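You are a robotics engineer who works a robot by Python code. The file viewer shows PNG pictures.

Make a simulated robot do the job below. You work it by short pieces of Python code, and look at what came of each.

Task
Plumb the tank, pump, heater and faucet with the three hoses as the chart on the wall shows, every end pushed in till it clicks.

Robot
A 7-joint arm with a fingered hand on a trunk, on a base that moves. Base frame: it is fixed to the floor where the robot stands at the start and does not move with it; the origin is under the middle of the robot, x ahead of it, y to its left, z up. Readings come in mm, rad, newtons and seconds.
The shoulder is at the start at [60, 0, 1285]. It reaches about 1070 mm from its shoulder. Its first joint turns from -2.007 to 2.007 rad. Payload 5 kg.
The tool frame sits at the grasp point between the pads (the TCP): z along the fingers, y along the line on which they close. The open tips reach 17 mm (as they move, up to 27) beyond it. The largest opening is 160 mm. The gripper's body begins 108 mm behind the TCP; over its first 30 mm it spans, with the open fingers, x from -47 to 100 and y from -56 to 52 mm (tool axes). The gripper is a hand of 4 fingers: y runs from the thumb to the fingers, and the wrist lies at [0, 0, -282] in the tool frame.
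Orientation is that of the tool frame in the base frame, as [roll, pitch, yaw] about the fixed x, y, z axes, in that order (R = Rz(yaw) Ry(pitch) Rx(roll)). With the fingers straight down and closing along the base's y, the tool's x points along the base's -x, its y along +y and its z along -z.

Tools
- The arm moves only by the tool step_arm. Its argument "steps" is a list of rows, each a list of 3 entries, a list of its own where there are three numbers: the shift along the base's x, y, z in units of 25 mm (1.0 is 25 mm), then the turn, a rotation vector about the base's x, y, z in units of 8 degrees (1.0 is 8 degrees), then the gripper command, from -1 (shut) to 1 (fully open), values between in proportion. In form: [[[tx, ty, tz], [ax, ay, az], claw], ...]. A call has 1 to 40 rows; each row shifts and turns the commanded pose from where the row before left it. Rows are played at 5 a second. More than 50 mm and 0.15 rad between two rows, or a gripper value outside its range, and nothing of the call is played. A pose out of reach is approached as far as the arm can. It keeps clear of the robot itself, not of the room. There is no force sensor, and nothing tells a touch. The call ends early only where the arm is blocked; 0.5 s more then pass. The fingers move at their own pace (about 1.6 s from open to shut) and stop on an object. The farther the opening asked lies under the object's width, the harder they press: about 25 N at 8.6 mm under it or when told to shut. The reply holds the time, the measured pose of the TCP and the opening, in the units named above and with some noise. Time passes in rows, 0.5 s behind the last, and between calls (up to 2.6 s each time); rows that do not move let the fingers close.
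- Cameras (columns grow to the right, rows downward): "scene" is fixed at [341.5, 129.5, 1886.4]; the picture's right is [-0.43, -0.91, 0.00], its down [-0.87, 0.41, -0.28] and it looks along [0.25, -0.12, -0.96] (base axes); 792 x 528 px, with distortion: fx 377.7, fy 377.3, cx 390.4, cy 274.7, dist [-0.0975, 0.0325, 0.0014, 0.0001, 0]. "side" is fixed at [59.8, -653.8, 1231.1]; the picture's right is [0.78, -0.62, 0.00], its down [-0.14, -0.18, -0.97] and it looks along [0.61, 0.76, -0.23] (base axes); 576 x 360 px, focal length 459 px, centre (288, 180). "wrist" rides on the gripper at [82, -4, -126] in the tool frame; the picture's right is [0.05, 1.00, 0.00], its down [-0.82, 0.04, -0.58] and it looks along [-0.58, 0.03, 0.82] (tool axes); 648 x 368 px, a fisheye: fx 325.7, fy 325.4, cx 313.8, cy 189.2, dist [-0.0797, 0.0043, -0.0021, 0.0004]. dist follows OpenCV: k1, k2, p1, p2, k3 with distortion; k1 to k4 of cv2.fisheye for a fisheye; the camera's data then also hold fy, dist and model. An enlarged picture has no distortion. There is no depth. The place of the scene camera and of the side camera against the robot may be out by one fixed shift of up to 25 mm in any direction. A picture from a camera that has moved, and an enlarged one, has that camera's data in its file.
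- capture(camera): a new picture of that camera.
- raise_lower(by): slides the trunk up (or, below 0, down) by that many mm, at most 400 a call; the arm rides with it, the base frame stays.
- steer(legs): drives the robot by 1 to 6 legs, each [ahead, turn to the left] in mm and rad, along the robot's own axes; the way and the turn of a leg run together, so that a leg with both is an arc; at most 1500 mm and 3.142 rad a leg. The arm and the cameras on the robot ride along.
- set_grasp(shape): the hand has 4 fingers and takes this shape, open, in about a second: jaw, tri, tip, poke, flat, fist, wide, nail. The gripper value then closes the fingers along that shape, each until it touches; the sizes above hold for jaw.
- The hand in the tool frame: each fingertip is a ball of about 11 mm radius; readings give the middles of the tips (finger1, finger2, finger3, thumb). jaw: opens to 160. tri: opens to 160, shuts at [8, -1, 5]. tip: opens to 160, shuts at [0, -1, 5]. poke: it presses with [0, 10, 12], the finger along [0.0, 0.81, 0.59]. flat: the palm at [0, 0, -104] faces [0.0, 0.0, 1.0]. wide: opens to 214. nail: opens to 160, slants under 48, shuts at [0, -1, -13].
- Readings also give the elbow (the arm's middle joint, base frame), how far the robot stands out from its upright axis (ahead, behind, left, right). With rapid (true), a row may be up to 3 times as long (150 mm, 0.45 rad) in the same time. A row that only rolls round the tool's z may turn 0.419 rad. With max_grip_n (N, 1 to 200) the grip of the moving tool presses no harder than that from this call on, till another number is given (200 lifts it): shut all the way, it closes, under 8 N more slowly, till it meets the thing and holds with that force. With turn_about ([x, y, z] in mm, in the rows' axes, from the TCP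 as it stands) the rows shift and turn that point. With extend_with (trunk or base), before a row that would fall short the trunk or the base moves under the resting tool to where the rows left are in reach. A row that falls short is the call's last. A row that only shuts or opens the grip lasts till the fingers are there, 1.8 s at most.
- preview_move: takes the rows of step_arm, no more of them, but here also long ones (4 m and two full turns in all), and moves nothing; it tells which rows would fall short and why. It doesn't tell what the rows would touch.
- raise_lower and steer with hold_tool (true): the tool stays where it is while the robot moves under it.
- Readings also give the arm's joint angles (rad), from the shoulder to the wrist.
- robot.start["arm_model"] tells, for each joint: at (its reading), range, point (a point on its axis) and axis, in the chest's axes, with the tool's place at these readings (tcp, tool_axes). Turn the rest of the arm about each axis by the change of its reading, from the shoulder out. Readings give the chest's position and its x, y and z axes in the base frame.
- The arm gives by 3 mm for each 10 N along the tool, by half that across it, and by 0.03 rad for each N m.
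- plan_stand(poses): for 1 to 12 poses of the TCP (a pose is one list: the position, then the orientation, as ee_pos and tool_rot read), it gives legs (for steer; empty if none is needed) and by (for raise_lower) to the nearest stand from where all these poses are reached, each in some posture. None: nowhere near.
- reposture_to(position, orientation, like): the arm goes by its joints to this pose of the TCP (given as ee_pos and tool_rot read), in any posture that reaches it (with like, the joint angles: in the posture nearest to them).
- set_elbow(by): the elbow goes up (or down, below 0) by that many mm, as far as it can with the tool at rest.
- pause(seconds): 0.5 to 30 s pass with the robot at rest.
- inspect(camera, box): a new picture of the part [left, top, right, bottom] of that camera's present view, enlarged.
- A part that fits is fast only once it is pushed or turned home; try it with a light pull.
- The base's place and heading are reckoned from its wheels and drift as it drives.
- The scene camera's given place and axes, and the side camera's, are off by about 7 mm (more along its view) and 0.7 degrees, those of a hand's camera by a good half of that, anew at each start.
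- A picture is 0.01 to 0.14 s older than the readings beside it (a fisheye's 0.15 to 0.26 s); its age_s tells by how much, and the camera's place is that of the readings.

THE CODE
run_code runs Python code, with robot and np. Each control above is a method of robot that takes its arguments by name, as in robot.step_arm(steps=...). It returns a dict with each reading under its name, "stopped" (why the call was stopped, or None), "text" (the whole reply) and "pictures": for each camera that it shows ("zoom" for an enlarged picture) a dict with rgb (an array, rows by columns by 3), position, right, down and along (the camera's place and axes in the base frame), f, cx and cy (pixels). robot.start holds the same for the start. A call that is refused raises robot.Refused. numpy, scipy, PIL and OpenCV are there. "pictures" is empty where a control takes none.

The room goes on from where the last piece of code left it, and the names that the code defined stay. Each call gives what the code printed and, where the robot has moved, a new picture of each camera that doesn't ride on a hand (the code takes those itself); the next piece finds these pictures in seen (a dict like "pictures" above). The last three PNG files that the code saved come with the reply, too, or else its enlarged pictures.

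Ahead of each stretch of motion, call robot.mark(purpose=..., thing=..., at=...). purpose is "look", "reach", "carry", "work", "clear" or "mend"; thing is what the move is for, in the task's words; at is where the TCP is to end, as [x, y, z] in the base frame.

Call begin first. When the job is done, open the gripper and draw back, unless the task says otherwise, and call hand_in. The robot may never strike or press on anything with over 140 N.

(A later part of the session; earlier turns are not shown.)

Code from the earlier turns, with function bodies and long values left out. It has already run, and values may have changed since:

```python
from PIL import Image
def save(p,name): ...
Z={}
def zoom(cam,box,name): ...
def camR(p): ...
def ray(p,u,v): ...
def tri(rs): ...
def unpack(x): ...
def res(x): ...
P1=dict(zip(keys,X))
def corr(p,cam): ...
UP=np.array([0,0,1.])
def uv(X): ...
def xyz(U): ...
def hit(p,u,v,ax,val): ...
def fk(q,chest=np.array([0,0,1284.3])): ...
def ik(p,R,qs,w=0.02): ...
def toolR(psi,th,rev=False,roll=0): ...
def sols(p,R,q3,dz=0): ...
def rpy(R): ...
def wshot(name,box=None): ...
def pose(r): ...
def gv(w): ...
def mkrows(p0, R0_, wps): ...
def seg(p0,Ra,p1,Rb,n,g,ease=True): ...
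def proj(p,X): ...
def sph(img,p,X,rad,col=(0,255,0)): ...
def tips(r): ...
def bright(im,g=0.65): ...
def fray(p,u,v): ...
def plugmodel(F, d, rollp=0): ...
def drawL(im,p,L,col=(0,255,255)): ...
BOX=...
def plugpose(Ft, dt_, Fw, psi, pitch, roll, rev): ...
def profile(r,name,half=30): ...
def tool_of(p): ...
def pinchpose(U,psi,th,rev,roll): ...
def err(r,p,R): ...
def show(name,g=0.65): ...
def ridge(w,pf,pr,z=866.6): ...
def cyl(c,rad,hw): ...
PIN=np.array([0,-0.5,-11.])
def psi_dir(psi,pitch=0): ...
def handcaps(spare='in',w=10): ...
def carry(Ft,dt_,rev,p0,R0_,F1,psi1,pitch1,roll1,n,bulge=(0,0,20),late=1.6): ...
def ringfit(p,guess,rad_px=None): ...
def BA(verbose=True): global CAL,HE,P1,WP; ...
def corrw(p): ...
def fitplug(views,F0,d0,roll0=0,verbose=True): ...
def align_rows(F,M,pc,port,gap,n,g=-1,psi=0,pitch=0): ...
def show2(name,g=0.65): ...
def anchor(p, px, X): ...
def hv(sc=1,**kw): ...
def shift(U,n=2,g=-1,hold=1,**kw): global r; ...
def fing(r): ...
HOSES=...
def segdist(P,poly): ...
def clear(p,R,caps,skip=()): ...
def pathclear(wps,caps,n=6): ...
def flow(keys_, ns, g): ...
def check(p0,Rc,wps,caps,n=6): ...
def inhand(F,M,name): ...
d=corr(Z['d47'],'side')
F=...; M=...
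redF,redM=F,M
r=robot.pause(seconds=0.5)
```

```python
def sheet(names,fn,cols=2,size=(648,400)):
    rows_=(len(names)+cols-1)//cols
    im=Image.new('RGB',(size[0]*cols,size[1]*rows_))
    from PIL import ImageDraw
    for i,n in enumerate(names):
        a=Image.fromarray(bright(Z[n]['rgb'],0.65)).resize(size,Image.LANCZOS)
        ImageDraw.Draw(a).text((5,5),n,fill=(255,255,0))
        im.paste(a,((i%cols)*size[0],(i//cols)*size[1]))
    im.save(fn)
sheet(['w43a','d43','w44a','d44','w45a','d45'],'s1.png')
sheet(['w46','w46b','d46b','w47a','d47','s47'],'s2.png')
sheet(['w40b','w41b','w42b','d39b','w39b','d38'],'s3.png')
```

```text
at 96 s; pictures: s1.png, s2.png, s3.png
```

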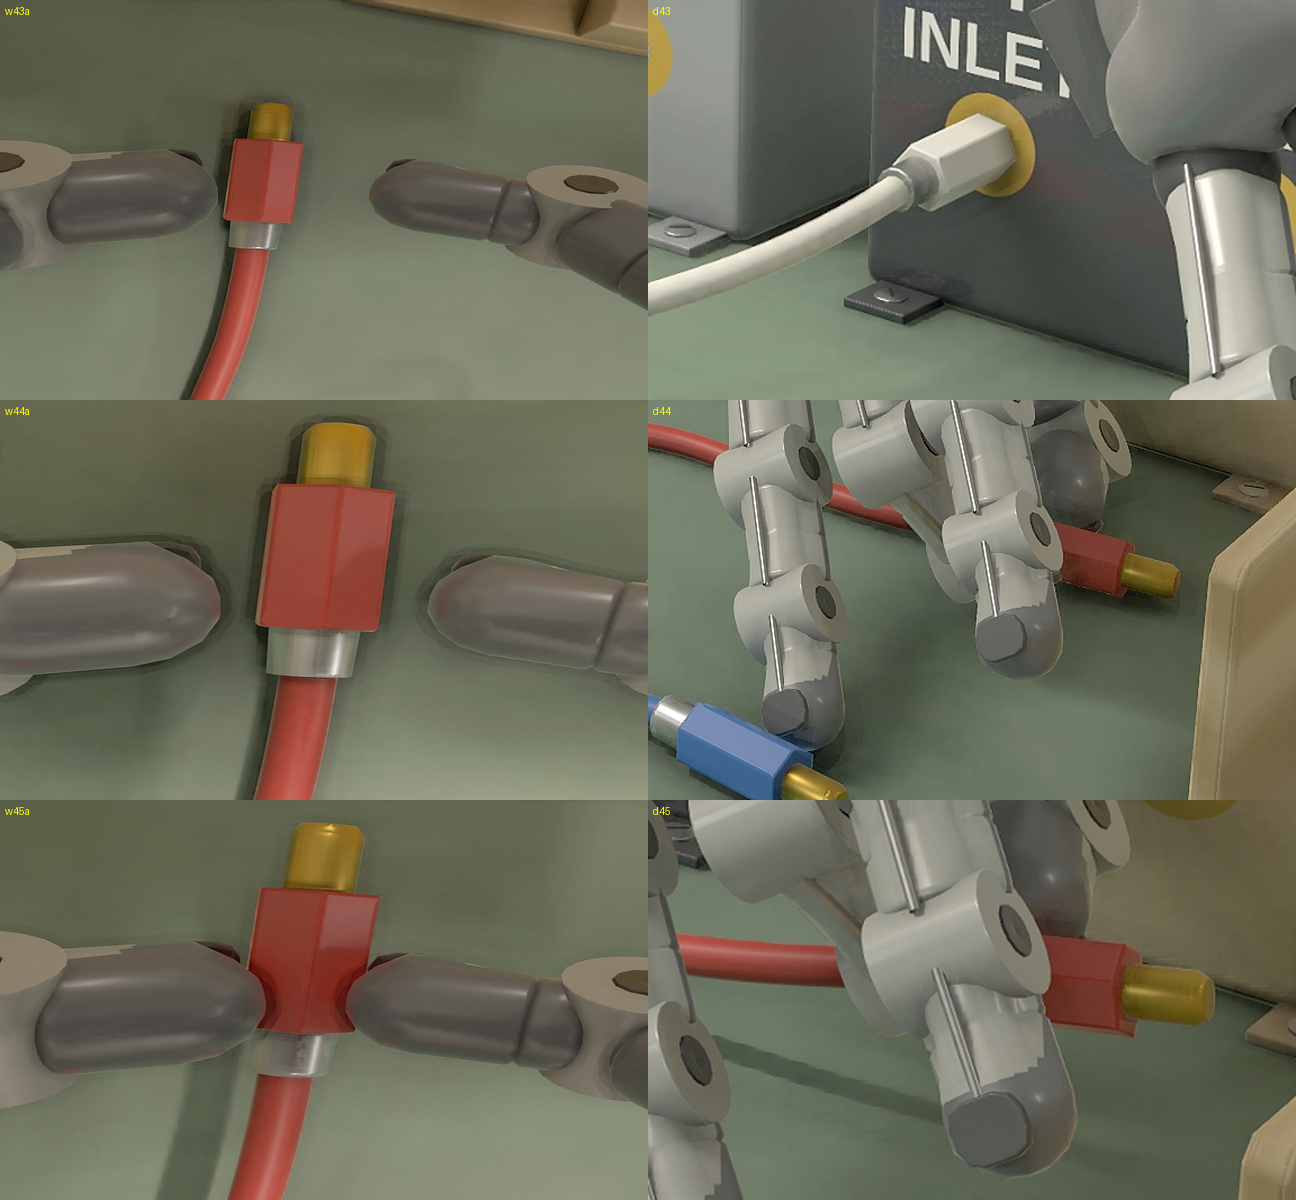

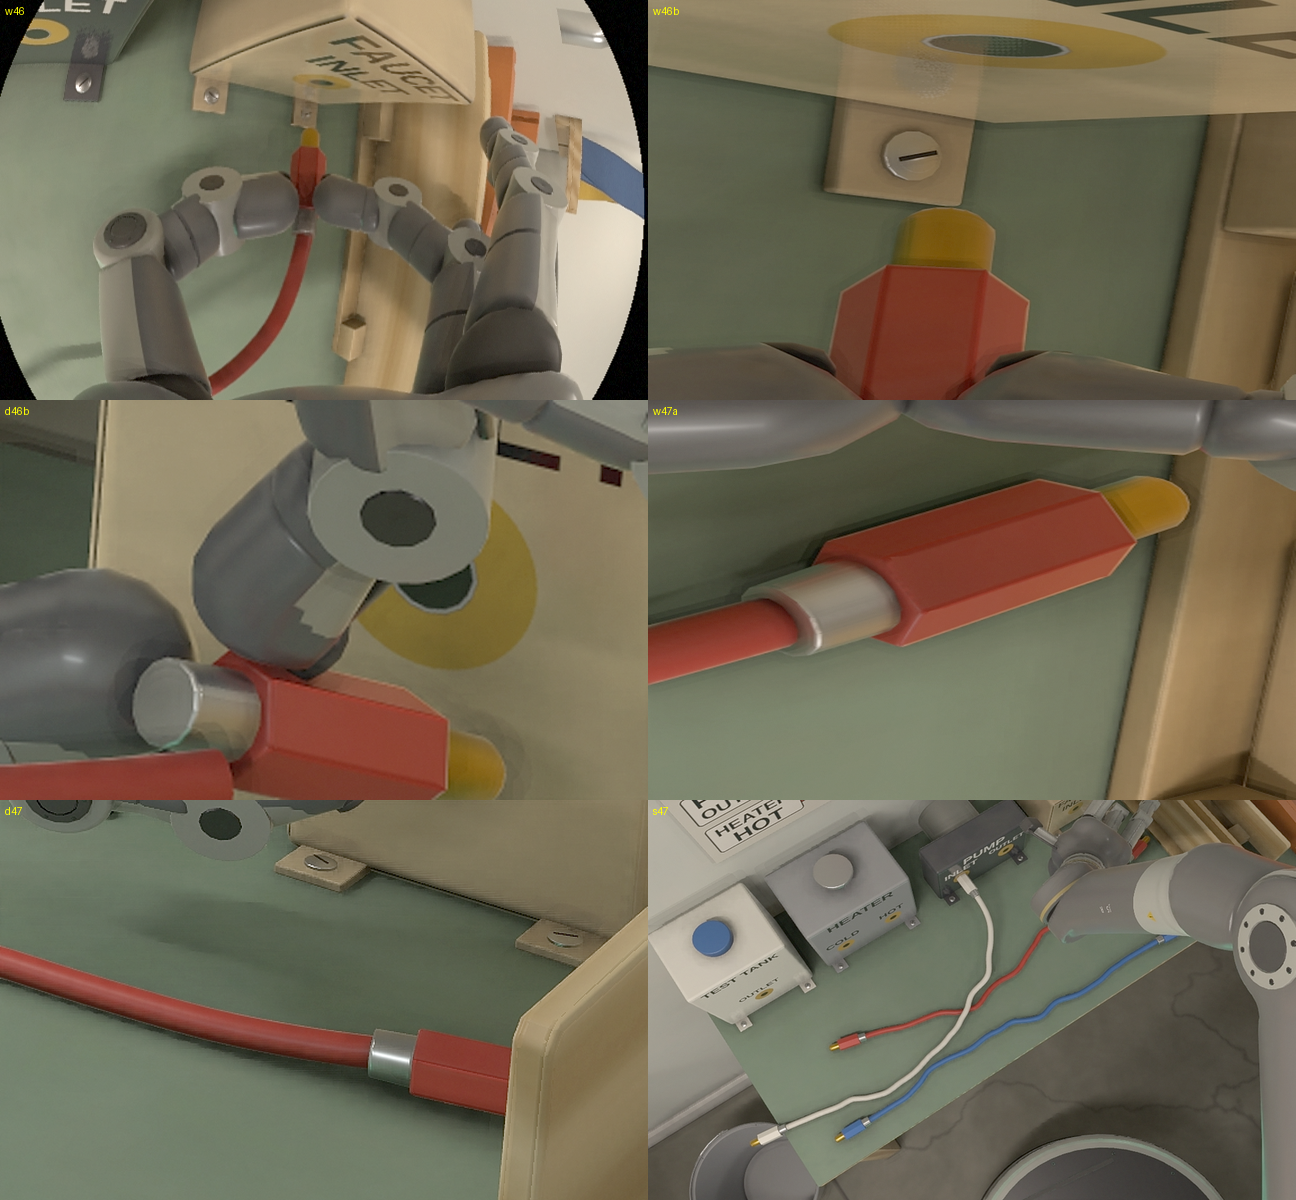

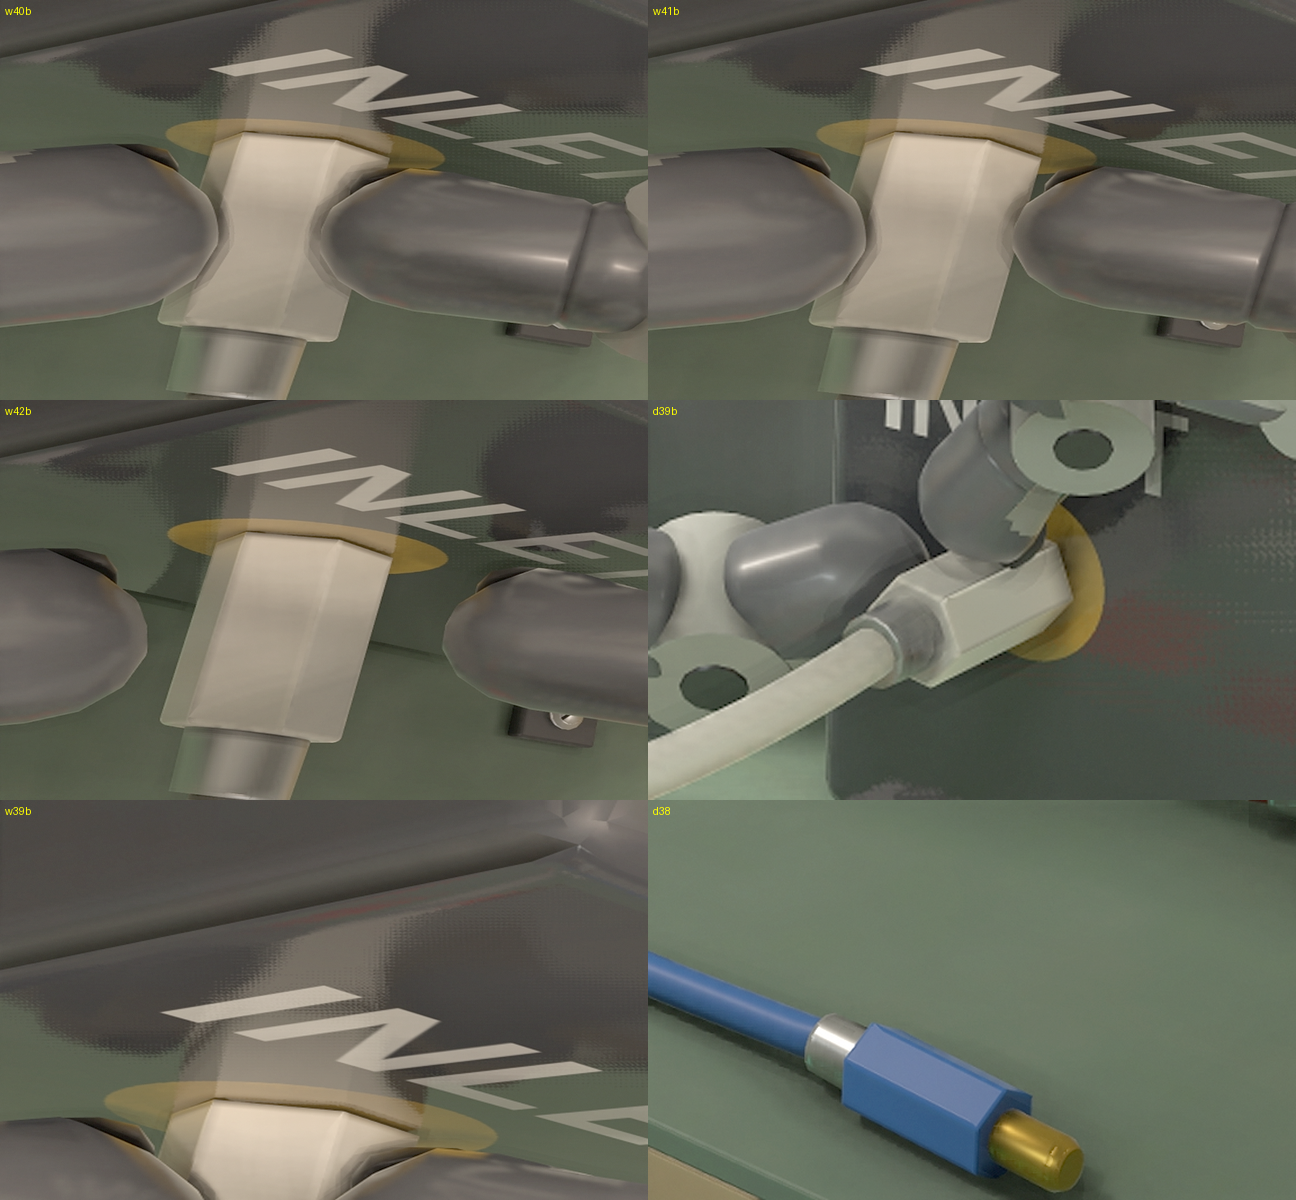

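```python
print('red roll',np.degrees(np.arcsin(redM[2,1])))
p0,R0=pose(r);print(uv(p0+R0@PIN))
d=corr(zoom('side',[345,315,405,352],'dbR'),'side');show2('dbR')
k1=pinchpose((610,-322,950),30,16,True,28)
k2=pinchpose((488,-342,905),-87,0,False,2)
wps=flow([(p0,R0),k1,k2],[6,10],gv(27))
rows=check(p0,R0,wps,handcaps('out',27))
print(robot.preview_move(steps=rows)['text'])
```

```text
red roll -0.2017273815395006
[ 680.78 -341.13  915.63]
dbR (360, 576, 3) 4406.0 -547.2 -1293.6
thumb/table 22.2 @0; spare-30/board 27.5 @0; f2/table 38.0 @15; spare+30/spout 43.4 @0; spare+30/table 44.0 @15; spare-30/table 44.0 @15
16 rows, max turn 0.114, max shift 17.2
every row is in reach
fingertips at the last pose, as now bent (base frame): [[622.0, -212.0, 894.0], [540.0, -260.0, 909.0], [635.0, -271.0, 893.0], [523.0, -264.0, 911.0]]
at 96 s; pictures: scene, side, dbR.png
```

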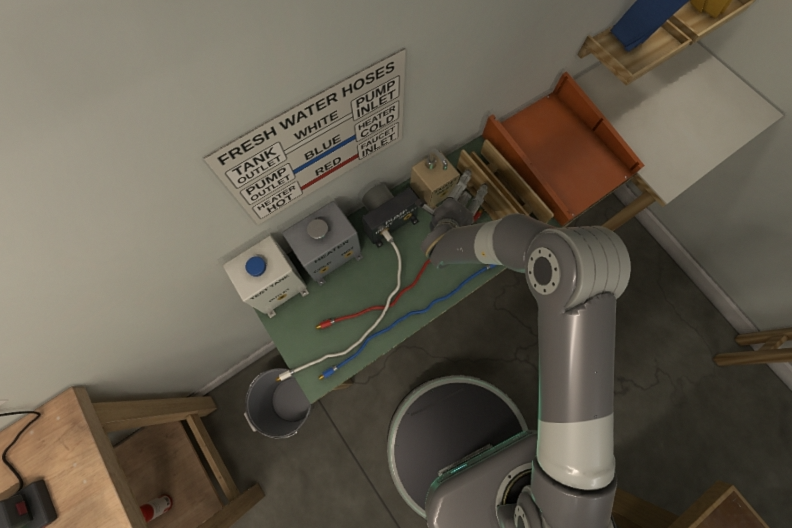

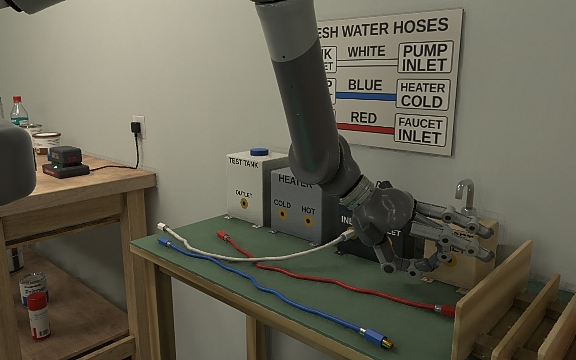

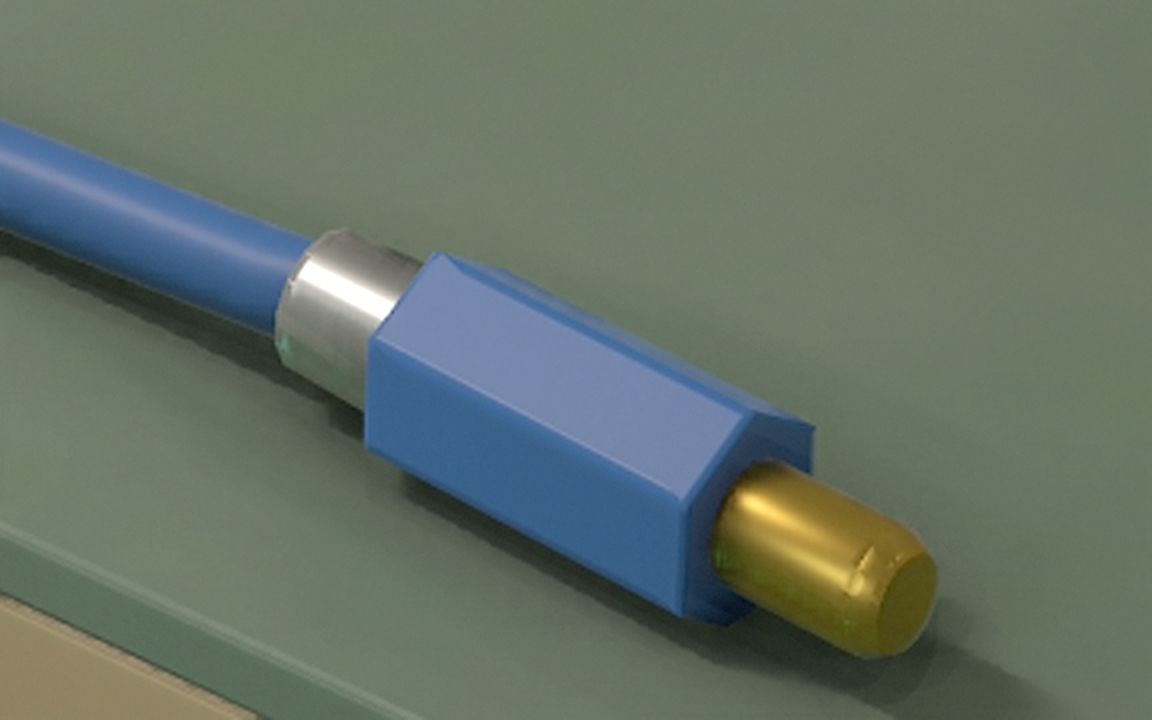

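```python
a_,b_=ridge(d,(748/2,410/2),(440/2,253/2))
dd=(a_-b_);dd/=np.linalg.norm(dd);psi=np.degrees(np.arctan2(dd[1],dd[0]));U=a_-23*dd
k2=pinchpose((U[0],U[1],900),psi,0,False,2)
wps=flow([(p0,R0),k1,k2],[6,10],gv(27))
rows=check(p0,R0,wps,handcaps('out',27))
robot.mark(purpose='reach',thing='blue hose, right plug',at=pinchpose((U[0],U[1],871),psi,0,False,2)[0].tolist())
r=robot.step_arm(steps=rows,max_grip_n=8);err(r,*k2);fing(r);print(r['joint angles'])
wshot('w48');wshot('w48a',[234,124,394,244]);show('w48a')
zoom('side',[330,285,430,355],'d48');show2('d48')
```

```text
front [ 484.83 -365.63] rear [ 487.77 -337.36] len 28.4 psi -95.9
thumb/table 22.4 @0; spare-30/board 27.6 @0; f2/table 33.0 @15; spare+30/table 39.0 @15; spare-30/table 39.0 @15; spare+30/spout 43.4 @0
16 rows, max turn 0.101, max shift 17.8
err [-1.5  -0.89  0.68] [ 7.   -0.39  5.25] chest tilt [-0.1 -0.4] width 26.9
t 99.3 w 26.9 spare [124.7 -15.6] [123.3 -13.1] f2 [ 24.5 -12.5] th [-26.5 -13.5] dist 51.0
[0.407, 0.876, -0.141, 1.799, 0.164, 0.538, -0.96]
w48 [ 521.9 -184.2 1013.8] 325.7 313.8 189.2
w48a [ 521.9 -184.2 1013.8] 1264.5 323.0 345.6
d48 (360, 576, 3) 2360.4 -185.1 -540.0
at 99 s; pictures: scene, side, w48.png, w48a.png, d48.png
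```

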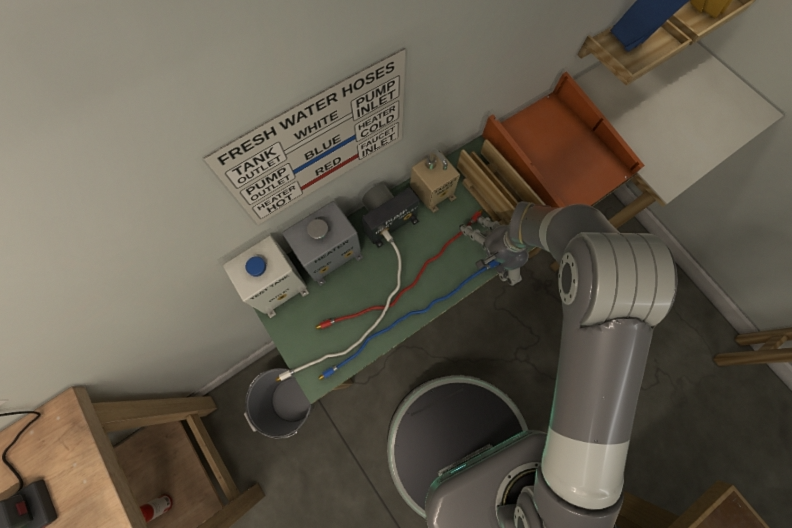

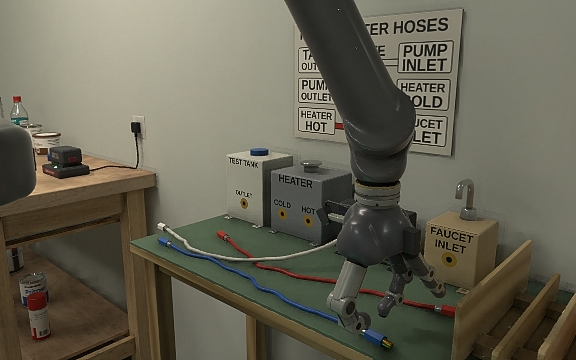

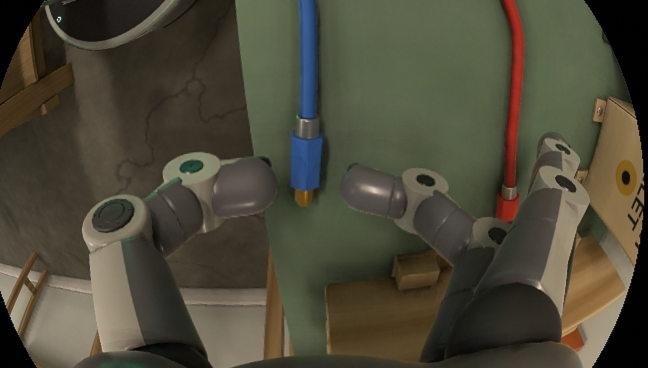

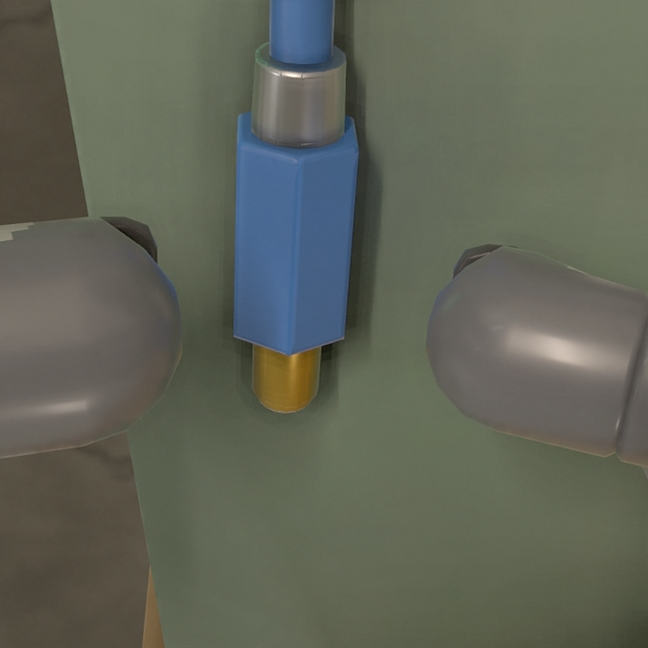

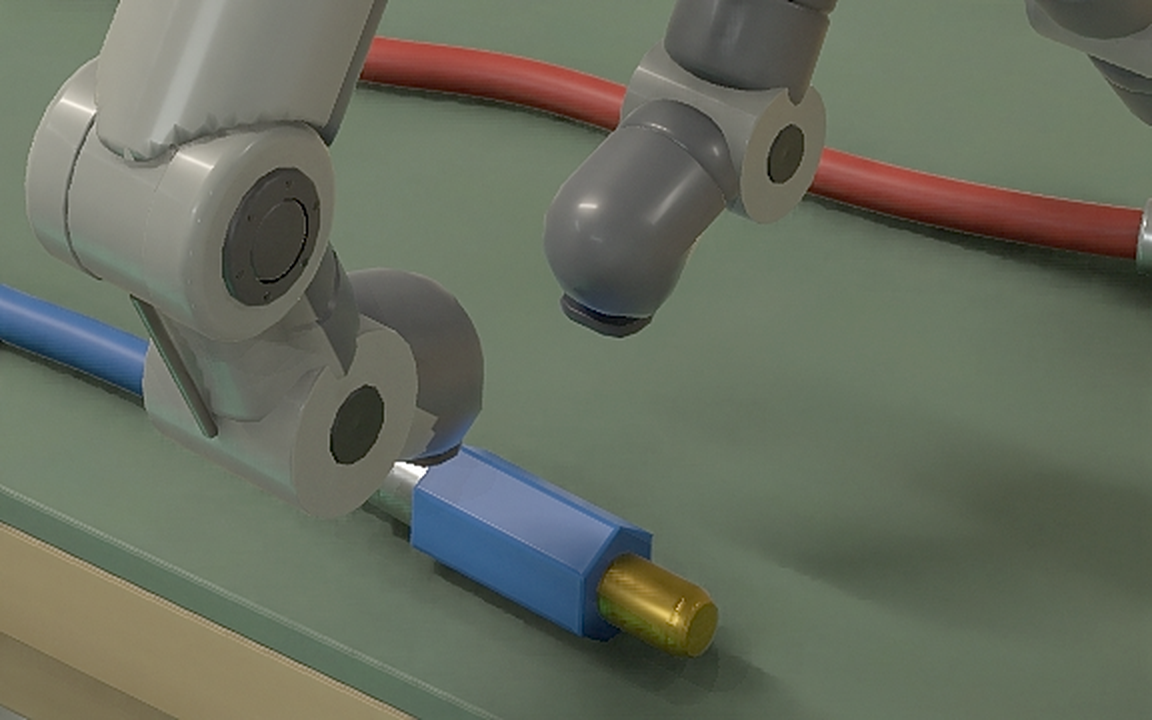

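```python
w=corrw(Z['w48a'])
a_,b_=ridge(w,(290,353),(299,163))
dd=(a_-b_);dd/=np.linalg.norm(dd);psi=np.degrees(np.arctan2(dd[1],dd[0]));U=(a_+b_)/2-8*dd
p0,R0=pose(r);print(uv(p0+R0@PIN),U)
k=pinchpose((U[0],U[1],871.5),psi,0,False,1)
wps=seg(p0,R0,*k,4,gv(27))+[(k[0],k[1],gv(27))]
rows=check(p0,R0,wps,handcaps('out',27))
r=robot.step_arm(steps=rows);err(r,*k);fing(r);print([np.round(uv(t),1) for t in tips(r)])
wshot('w49a',[234,124,394,244]);show('w49a')
zoom('side',[340,300,420,355],'d49');show2('d49')
```

```text
front [ 484.09 -363.33] rear [ 486.96 -334.91] len 28.6 psi -95.8
[ 485.7  -343.72  900.68] [ 486.33 -341.17  875.84]
thumb/table 1.8 @3; f2/table 4.1 @3; spare+30/table 8.4 @3; spare-30/table 8.4 @3; spare-30/rackbase 43.3 @2; back/board 54.0 @3
5 rows, max turn 0.006, max shift 8.8
err [-0.29 -0.29 -0.01] [-5.3  -2.6  -7.82] chest tilt [0.1 0. ] width 26.9
t 100.5 w 26.9 spare [124.7 -15.6] [122.6 -14.2] f2 [ 24.5 -12.5] th [-26.5 -13.5] dist 51.0
[array([ 613.6, -325.6,  878.5]), array([ 510.9, -343.9,  873.5]), array([ 605.1, -384.1,  877.4]), array([ 460.2, -337.9,  873.4])]
w49a [ 524.7 -177.4  984.5] 1264.5 323.0 345.6
d49 (360, 576, 3) 3004.1 -314.2 -785.5
at 100 s; pictures: scene, side, w49a.png, d49.png
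```

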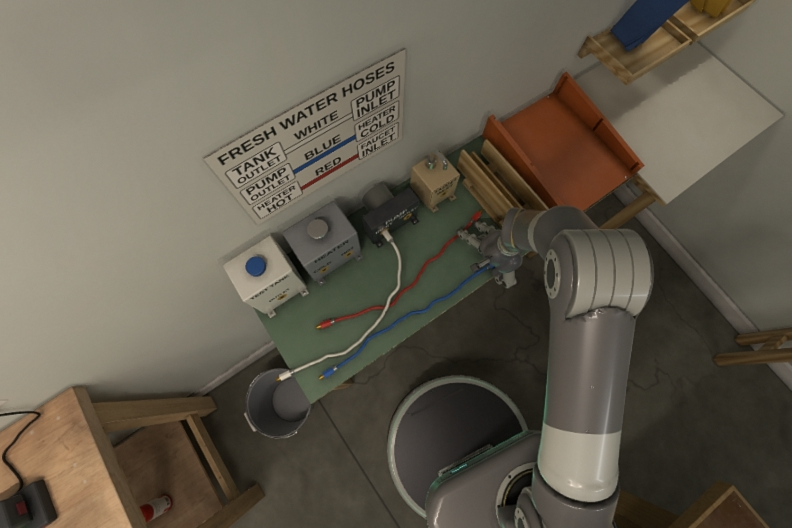

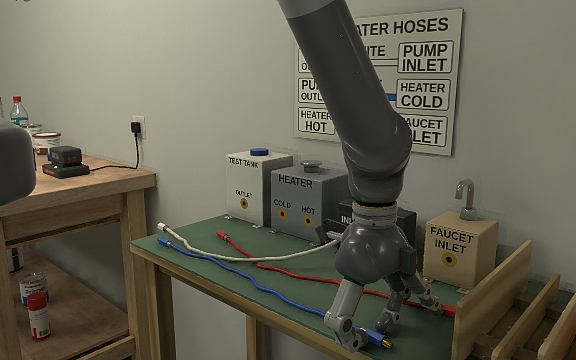

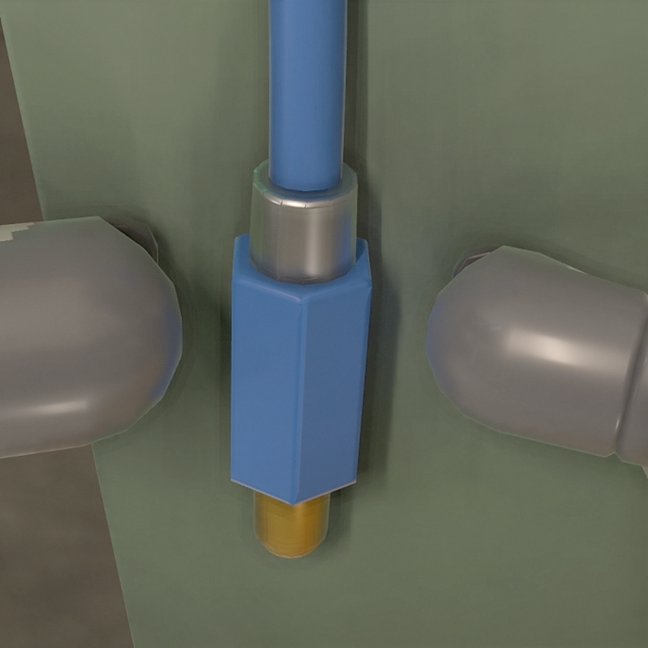

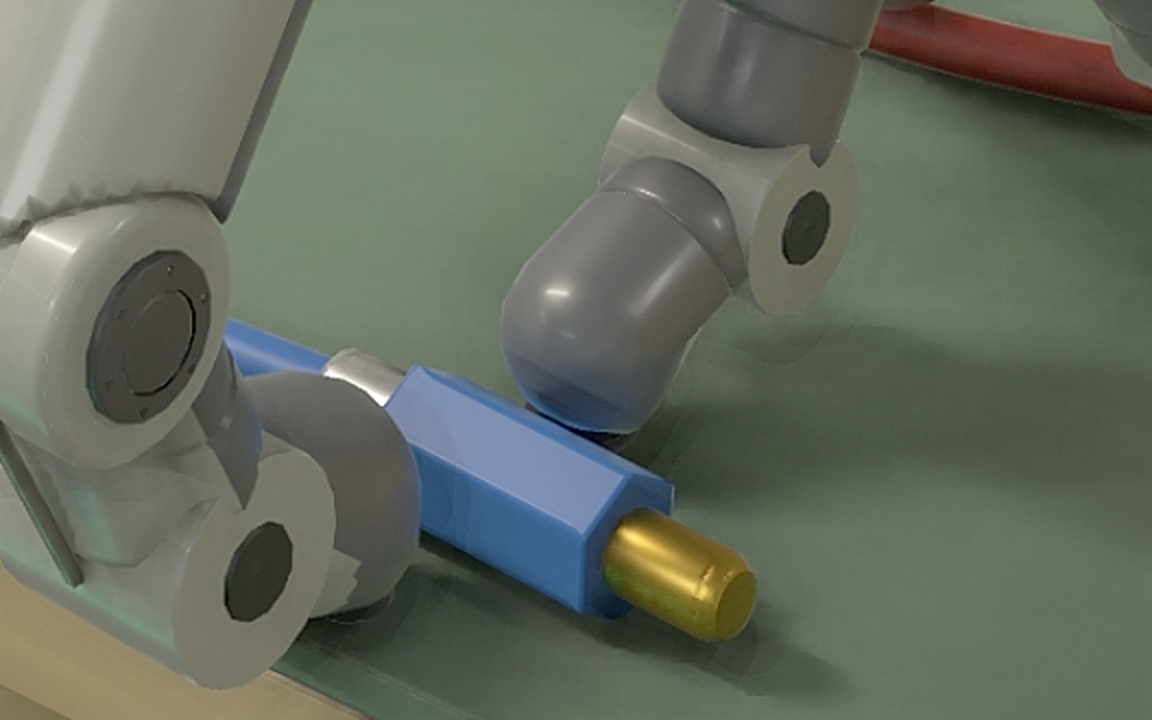

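```python
w=corrw(Z['w49a']);a_,b_=ridge(w,(296,503),(302,303));p0,R0=pose(r);print(uv(p0+R0@PIN))
def dz(z,g): return [[0,0,z/25],[0,0,0],g]
robot.mark(purpose='carry',thing='blue hose, right plug',at=xyz((695,-218,907)).tolist())
r=robot.step_arm(steps=[dz(-3,gv(27)),dz(0,-1),dz(5,-1),dz(8,-1),dz(8,-1),dz(8,-1),dz(8,-1)],max_grip_n=8);fing(r);print(uv(r['ee_pos']))
wshot('w50a',[234,124,394,244]);show('w50a')
zoom('side',[340,280,420,335],'d50');show2('d50')
```

```text
front [ 485.21 -360.08] rear [ 487.74 -331.77] len 28.4 psi -95.1
[ 486.01 -341.39  871.49]
t 103.1 w 8.3 spare [98.3  4.2] [99.  3.] f2 [ 12.9 -11.8] th [-18.6 -14.5] dist 31.5
[ 487.41 -340.42  894.3 ]
w50a [ 524.5 -179.1 1017.8] 1264.5 323.0 345.6
d50 (360, 576, 3) 3004.1 -314.2 -654.5
at 103 s; pictures: scene, side, w50a.png, d50.png
```

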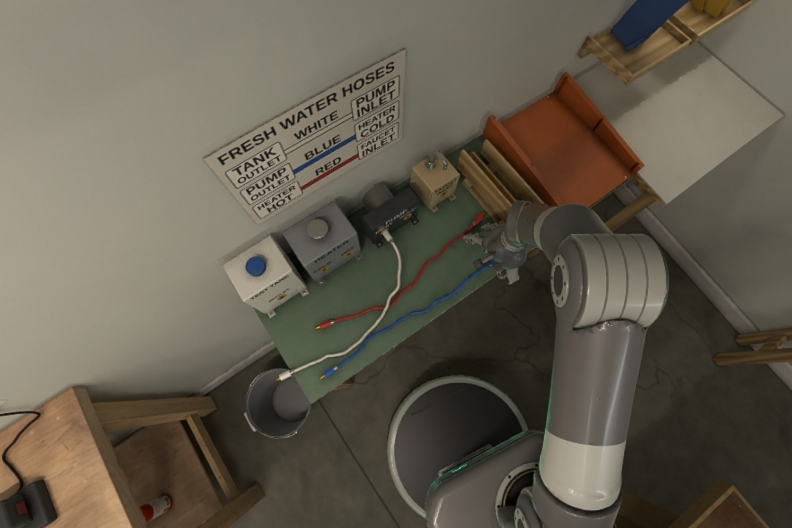

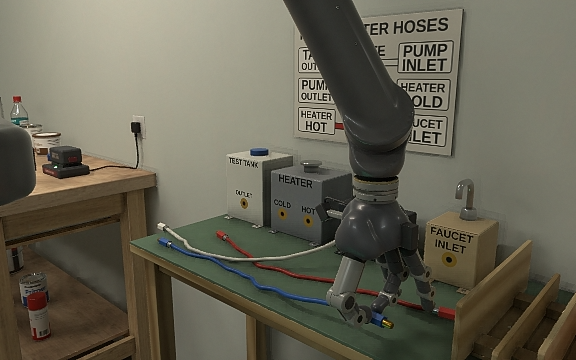

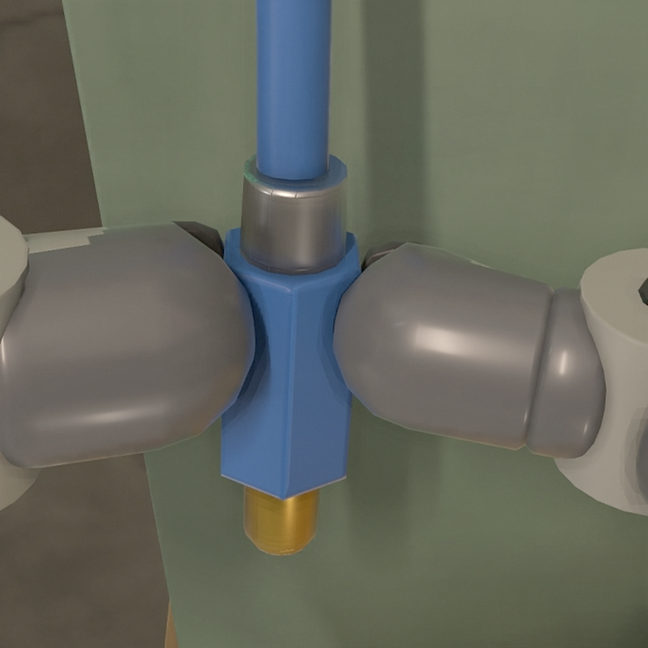

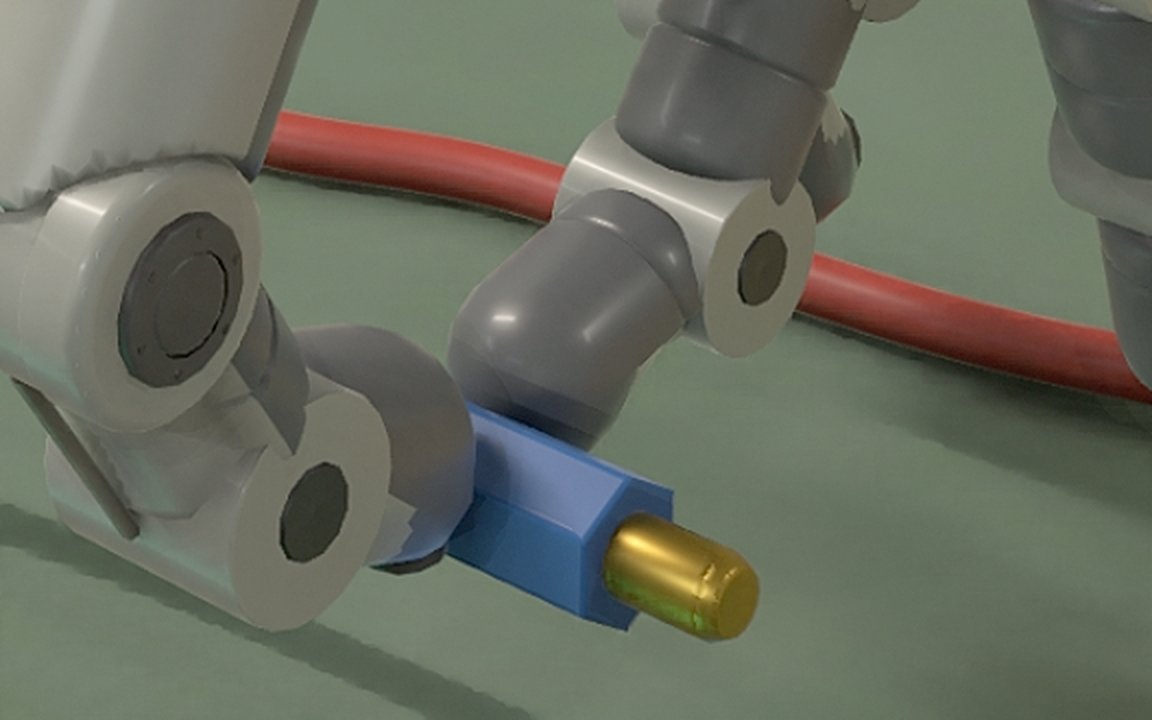

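```python
w=corrw(Z['w50a']);d=corr(Z['d50'],'side')
p0,R0=pose(r)
F0=p0+R0@np.array([-20,0,-3.]);d0=-R0[:,0]
Lw=hv(fT=(286,497),fUL=(347,477),fUR=(221,476),rT=(291,288))
Ld=hv(sc=2,fT=(627,476),fUR=(583,538),fDR=(582,614),fD=(627,631),fUL=(672,491))
F,M=fitplug([(w,Lw),(d,Ld)],F0,d0);pc,Rc,Ft,dt_=inhand(F,M,'w50a')
# before the lift, for comparison
w=corrw(Z['w49a']);d=corr(Z['d49'],'side')
Lw=hv(fT=(296,503),fUL=(356,481),fUR=(231,480),rT=(302,303))
Ld=hv(sc=2,fT=(627,474),fUR=(584,535),fDR=(583,611),fUL=(672,483),rT=(415,366))
F_,M_=fitplug([(w,Lw),(d,Ld)],F0-UP*34,d0);_=inhand(F_,M_,'w49a')
print({k:np.round(uv(v),1) for k,v in P1.items() if k in('pout','fau','hot','cold','tank','pin')})
```

```text
F [ 483.45 -364.69  897.25] tip [ 482.44 -378.61  898.4 ] psi -94.2 pitch 4.7 roll -0.2 res [ 0.7  1.1  1.1  0.7  0.7  0.9  0.1 -0.1 -0.8 -0.2 -0.8  0.5 -0.4  1.2 -0.3  0.7 -0.8 -0.3]
in tool [-24.48   0.32  -3.7 ] [-1.    0.04 -0.08] lean -4.5 skew 2.3 s 23.8 offset 9.2
F [ 486.07 -364.22  864.94] tip [ 484.76 -378.16  865.26] psi -95.4 pitch 1.3 roll -0.2 res [ 1.2  1.7  1.7  1.5  1.2  1.4  1.3  0.6 -0.8  0.2 -1.2  1.  -1.3  1.2 -0.9  0.5 -2.   0.5]
in tool [-25.03   2.01  -4.29] [-1.    0.02 -0.02] lean -1.0 skew 0.9 s 25.0 offset 7.4
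{'tank': array([733.6, 199.6, 907.1]), 'cold': array([733.4,  63.4, 907.1]), 'hot': array([733.3, -17.1, 907.1]), 'pin': array([ 733.3, -137.9,  907.1]), 'pout': array([ 733.1, -218.3,  907.1]), 'fau': array([ 732.8, -348.2,  907. ])}
at 103 s; pictures: none, as the robot has not moved
```

```python
HOSES['white']=np.array([[733,-138,907],[690,-138,906],[650,-128,897],[610,-95,880],[567,-36,868],[541,6,862],[517,134,861],[536,184,861],[560,330,866.]])
Ft=np.array([-24.,-2.0,-3.0]);dt_=np.array([-1,0.0,-0.08]);dt_/=np.linalg.norm(dt_)
caps=handcaps('in',8)
port=uv(P1['pout'])
for psi,pitch,roll in[(8,4,20),(8,6,25),(10,6,25),(6,8,30),(6,8,40)]:
    for depth in(-18,6):
        dirn=uv(psi_dir(psi,pitch));Fw=port+np.array([depth,0,0])-14*dirn
        p,R=plugpose(Ft,dt_,xyz(Fw),psi,pitch,roll,False)
        print(psi,pitch,roll,depth,end=': ');pathclear([(p,R,-1)],caps,5)
psi,pitch,roll=8,6,25
F1=port+np.array([-20,0,0])-14*uv(psi_dir(psi,pitch))
wps=carry(Ft,dt_,False,p0,R0,F1,psi,pitch,roll,18,bulge=(8,-22,14),late=1.0)
rows=check(p0,R0,wps,caps,8)
print(robot.preview_move(steps=rows)['text'])
for p,R,g in wps[::3]:print(np.round(uv(p+R@Ft)),np.round(uv(R@dt_),2))
```

```text
8 4 20 -18: spare-30/white 13.4 @0; spare-30/pump 22.7 @0; palm/spout 23.5 @0; spare+30/white 25.0 @0; palm/faucet 26.2 @0
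8 4 20 6: spare-30/pump -0.8 @0; thumb/faucet 4.5 @0; thumb/pump 11.4 @0; spare-30/white 12.9 @0; palm/spout 14.9 @0
8 6 25 -18: palm/spout 15.7 @0; palm/faucet 19.6 @0; spare-30/white 19.8 @0; spare-30/pump 25.4 @0; wrist/spout 25.7 @0
8 6 25 6: spare-30/pump 1.7 @0; palm/spout 3.3 @0; thumb/faucet 4.1 @0; wrist/spout 9.4 @0; thumb/pump 10.8 @0
10 6 25 -18: palm/spout 13.4 @0; palm/faucet 18.3 @0; spare-30/white 19.7 @0; wrist/spout 23.0 @0; thumb/faucet 25.2 @0
10 6 25 6: thumb/faucet 1.2 @0; palm/spout 2.6 @0; spare-30/pump 3.7 @0; wrist/spout 7.2 @0; palm/spoutpost 9.0 @0
6 8 30 -18: palm/spout 13.5 @0; palm/faucet 15.5 @0; thumb/table 21.4 @0; wrist/spout 21.8 @0; spare-30/pump 26.2 @0
6 8 30 6: palm/spout -4.9 @0; wrist/spout 1.4 @0; spare-30/pump 2.4 @0; thumb/faucet 6.2 @0; palm/faucet 6.2 @0
6 8 40 -18: palm/faucet 1.3 @0; palm/spout 4.1 @0; back/spoutpost 4.9 @0; back/spout 5.6 @0; wrist/spout 9.2 @0
6 8 40 6: palm/spout -19.4 @0; wrist/spout -14.8 @0; palm/faucet -10.1 @0; back/spoutpost -4.4 @0; thumb/faucet 4.3 @0
palm/spout 17.1 @17; spare-30/white 18.7 @15; palm/faucet 20.6 @17; spare+30/table 25.9 @0; spare-30/table 26.1 @0; thumb/table 26.3 @17; back/spout 26.3 @14; wrist/spout 27.3 @17
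18 rows, max turn 0.139, max shift 16.0
every row is in reach
fingertips at the last pose, as now bent (base frame): [[643.0, -37.0, 940.0], [699.0, -106.0, 920.0], [700.0, -17.0, 944.0], [709.0, -134.0, 909.0]]
[ 490. -362.  899.] [-0.06 -0.99  0.08]
[ 522. -351.  906.] [ 0.19 -0.98  0.09]
[ 567. -333.  913.] [ 0.51 -0.85  0.09]
[ 615. -303.  916.] [ 0.8  -0.59  0.1 ]
[ 656. -267.  913.] [ 0.96 -0.26  0.1 ]
[ 687. -234.  908.] [0.99 0.02 0.1 ]
at 103 s; pictures: scene, side
```

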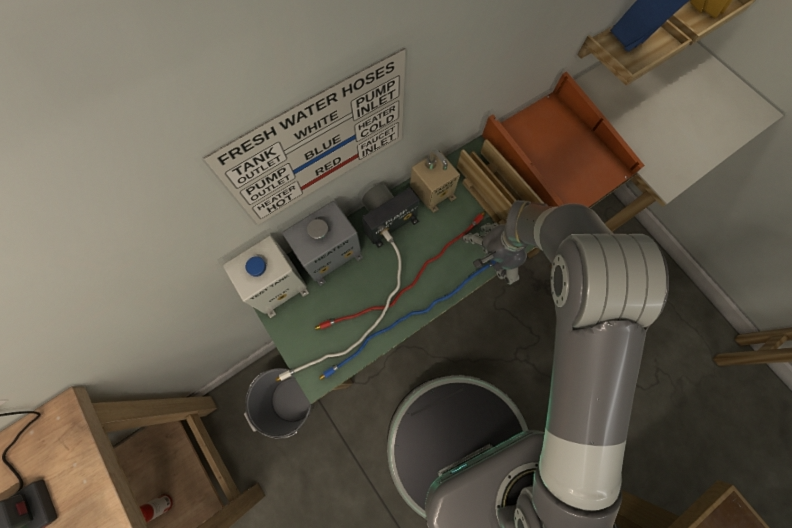

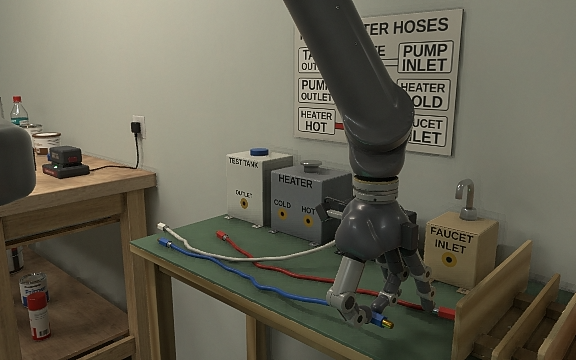

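```python
psi,pitch,roll=8,5,17
F1=port+np.array([-18,0,0])-14*uv(psi_dir(psi,pitch))
wps=carry(Ft,dt_,False,p0,R0,F1,psi,pitch,roll,18,bulge=(4,-22,14),late=1.0)
rows=check(p0,R0,wps,caps,6)
r=robot.step_arm(steps=rows,max_grip_n=14);err(r,*wps[-1][:2]);fing(r);print(r['joint angles'])
wshot('w51');wshot('w51a',[244,150,384,290]);show('w51a')
zoom('side',[330,205,442,275],'d51');show2('d51')
```

```text
spare-30/white 6.3 @15; spare+30/white 19.6 @17; spare-30/pump 23.6 @17; spare+30/table 25.5 @0; spare-30/table 25.7 @0; thumb/faucet 29.3 @17
18 rows, max turn 0.136, max shift 16.4
err [-0.72  0.4   0.79] [ 0.54 -3.05  2.04] chest tilt [0. 0.] width 5.9
t 107.2 w 5.9 spare [94.5  4.8] [94.8  3.9] f2 [ 12.5 -10.7] th [-18.6 -14.5] dist 31.1
[0.492, 1.201, 0.4, 1.126, -0.476, 1.199, -2.442]
w51 [ 637.4 -176.2 1020.4] 325.7 313.8 189.2
w51a [ 637.4 -176.2 1020.4] 1417.8 322.9 177.8
d51 (360, 576, 3) 2360.4 -216.0 -128.6
at 107 s; pictures: scene, side, w51.png, w51a.png, d51.png
```

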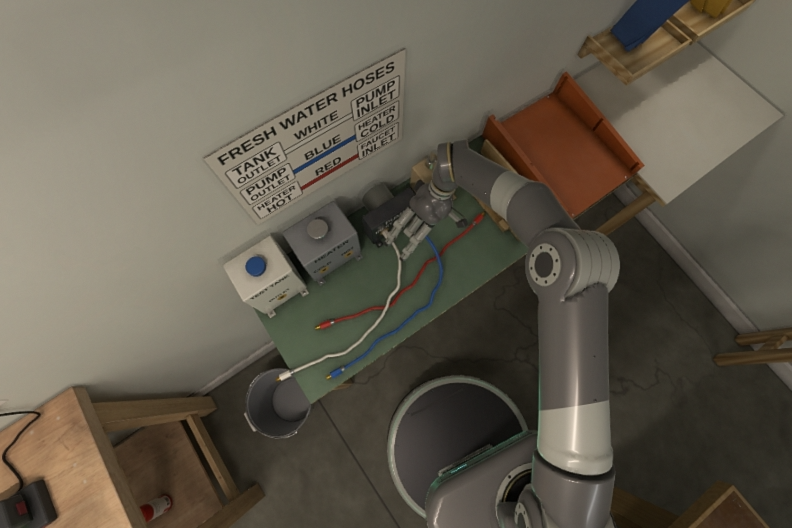

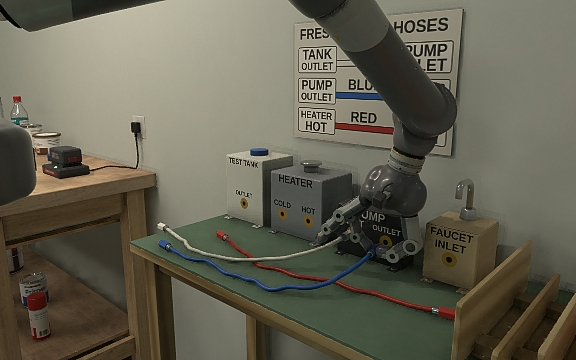

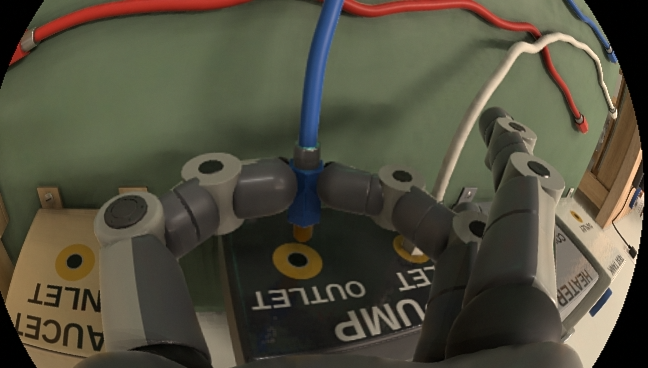

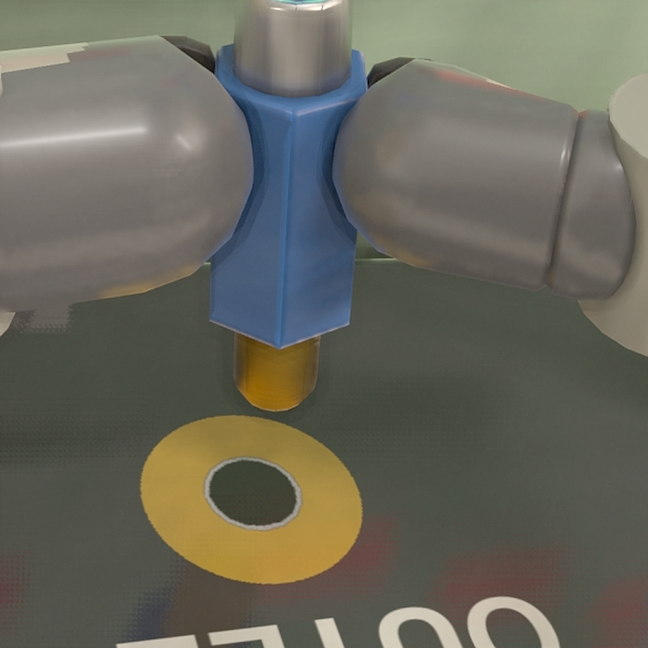

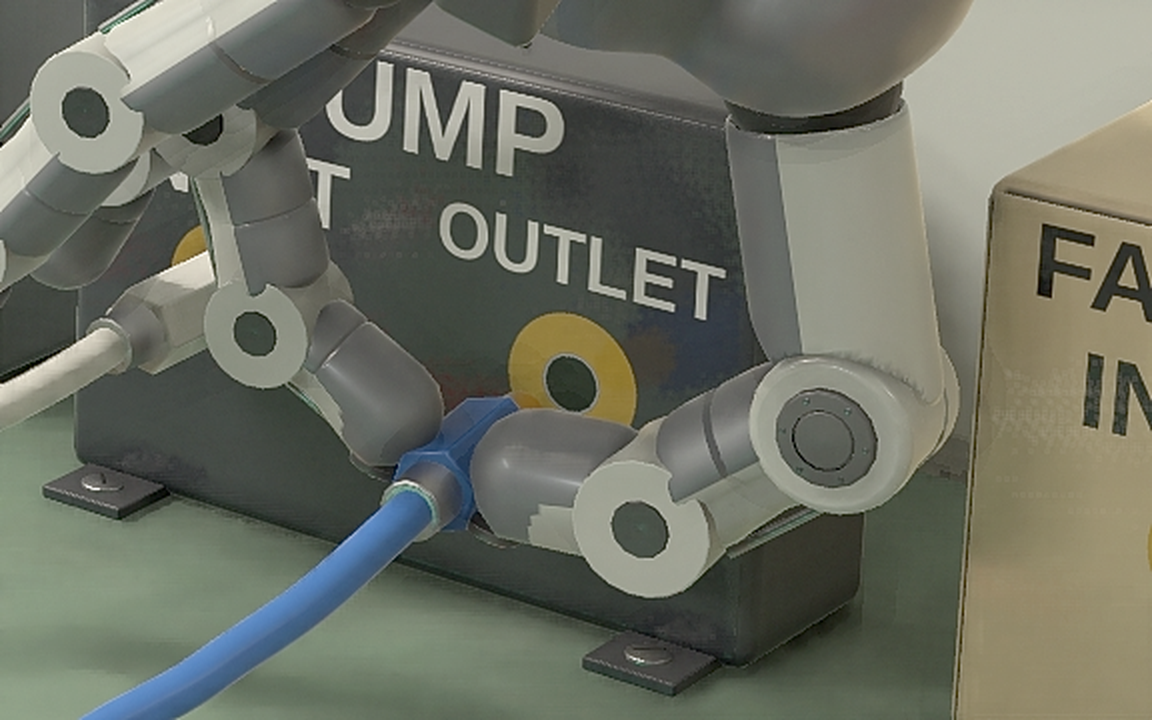

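```python
zoom('side',[354,232,402,262],'d51b');show2('d51b',0.55)
```

```text
d51b (360, 576, 3) 5507.5 -792.0 -624.0
at 107 s; pictures: d51b.png
```

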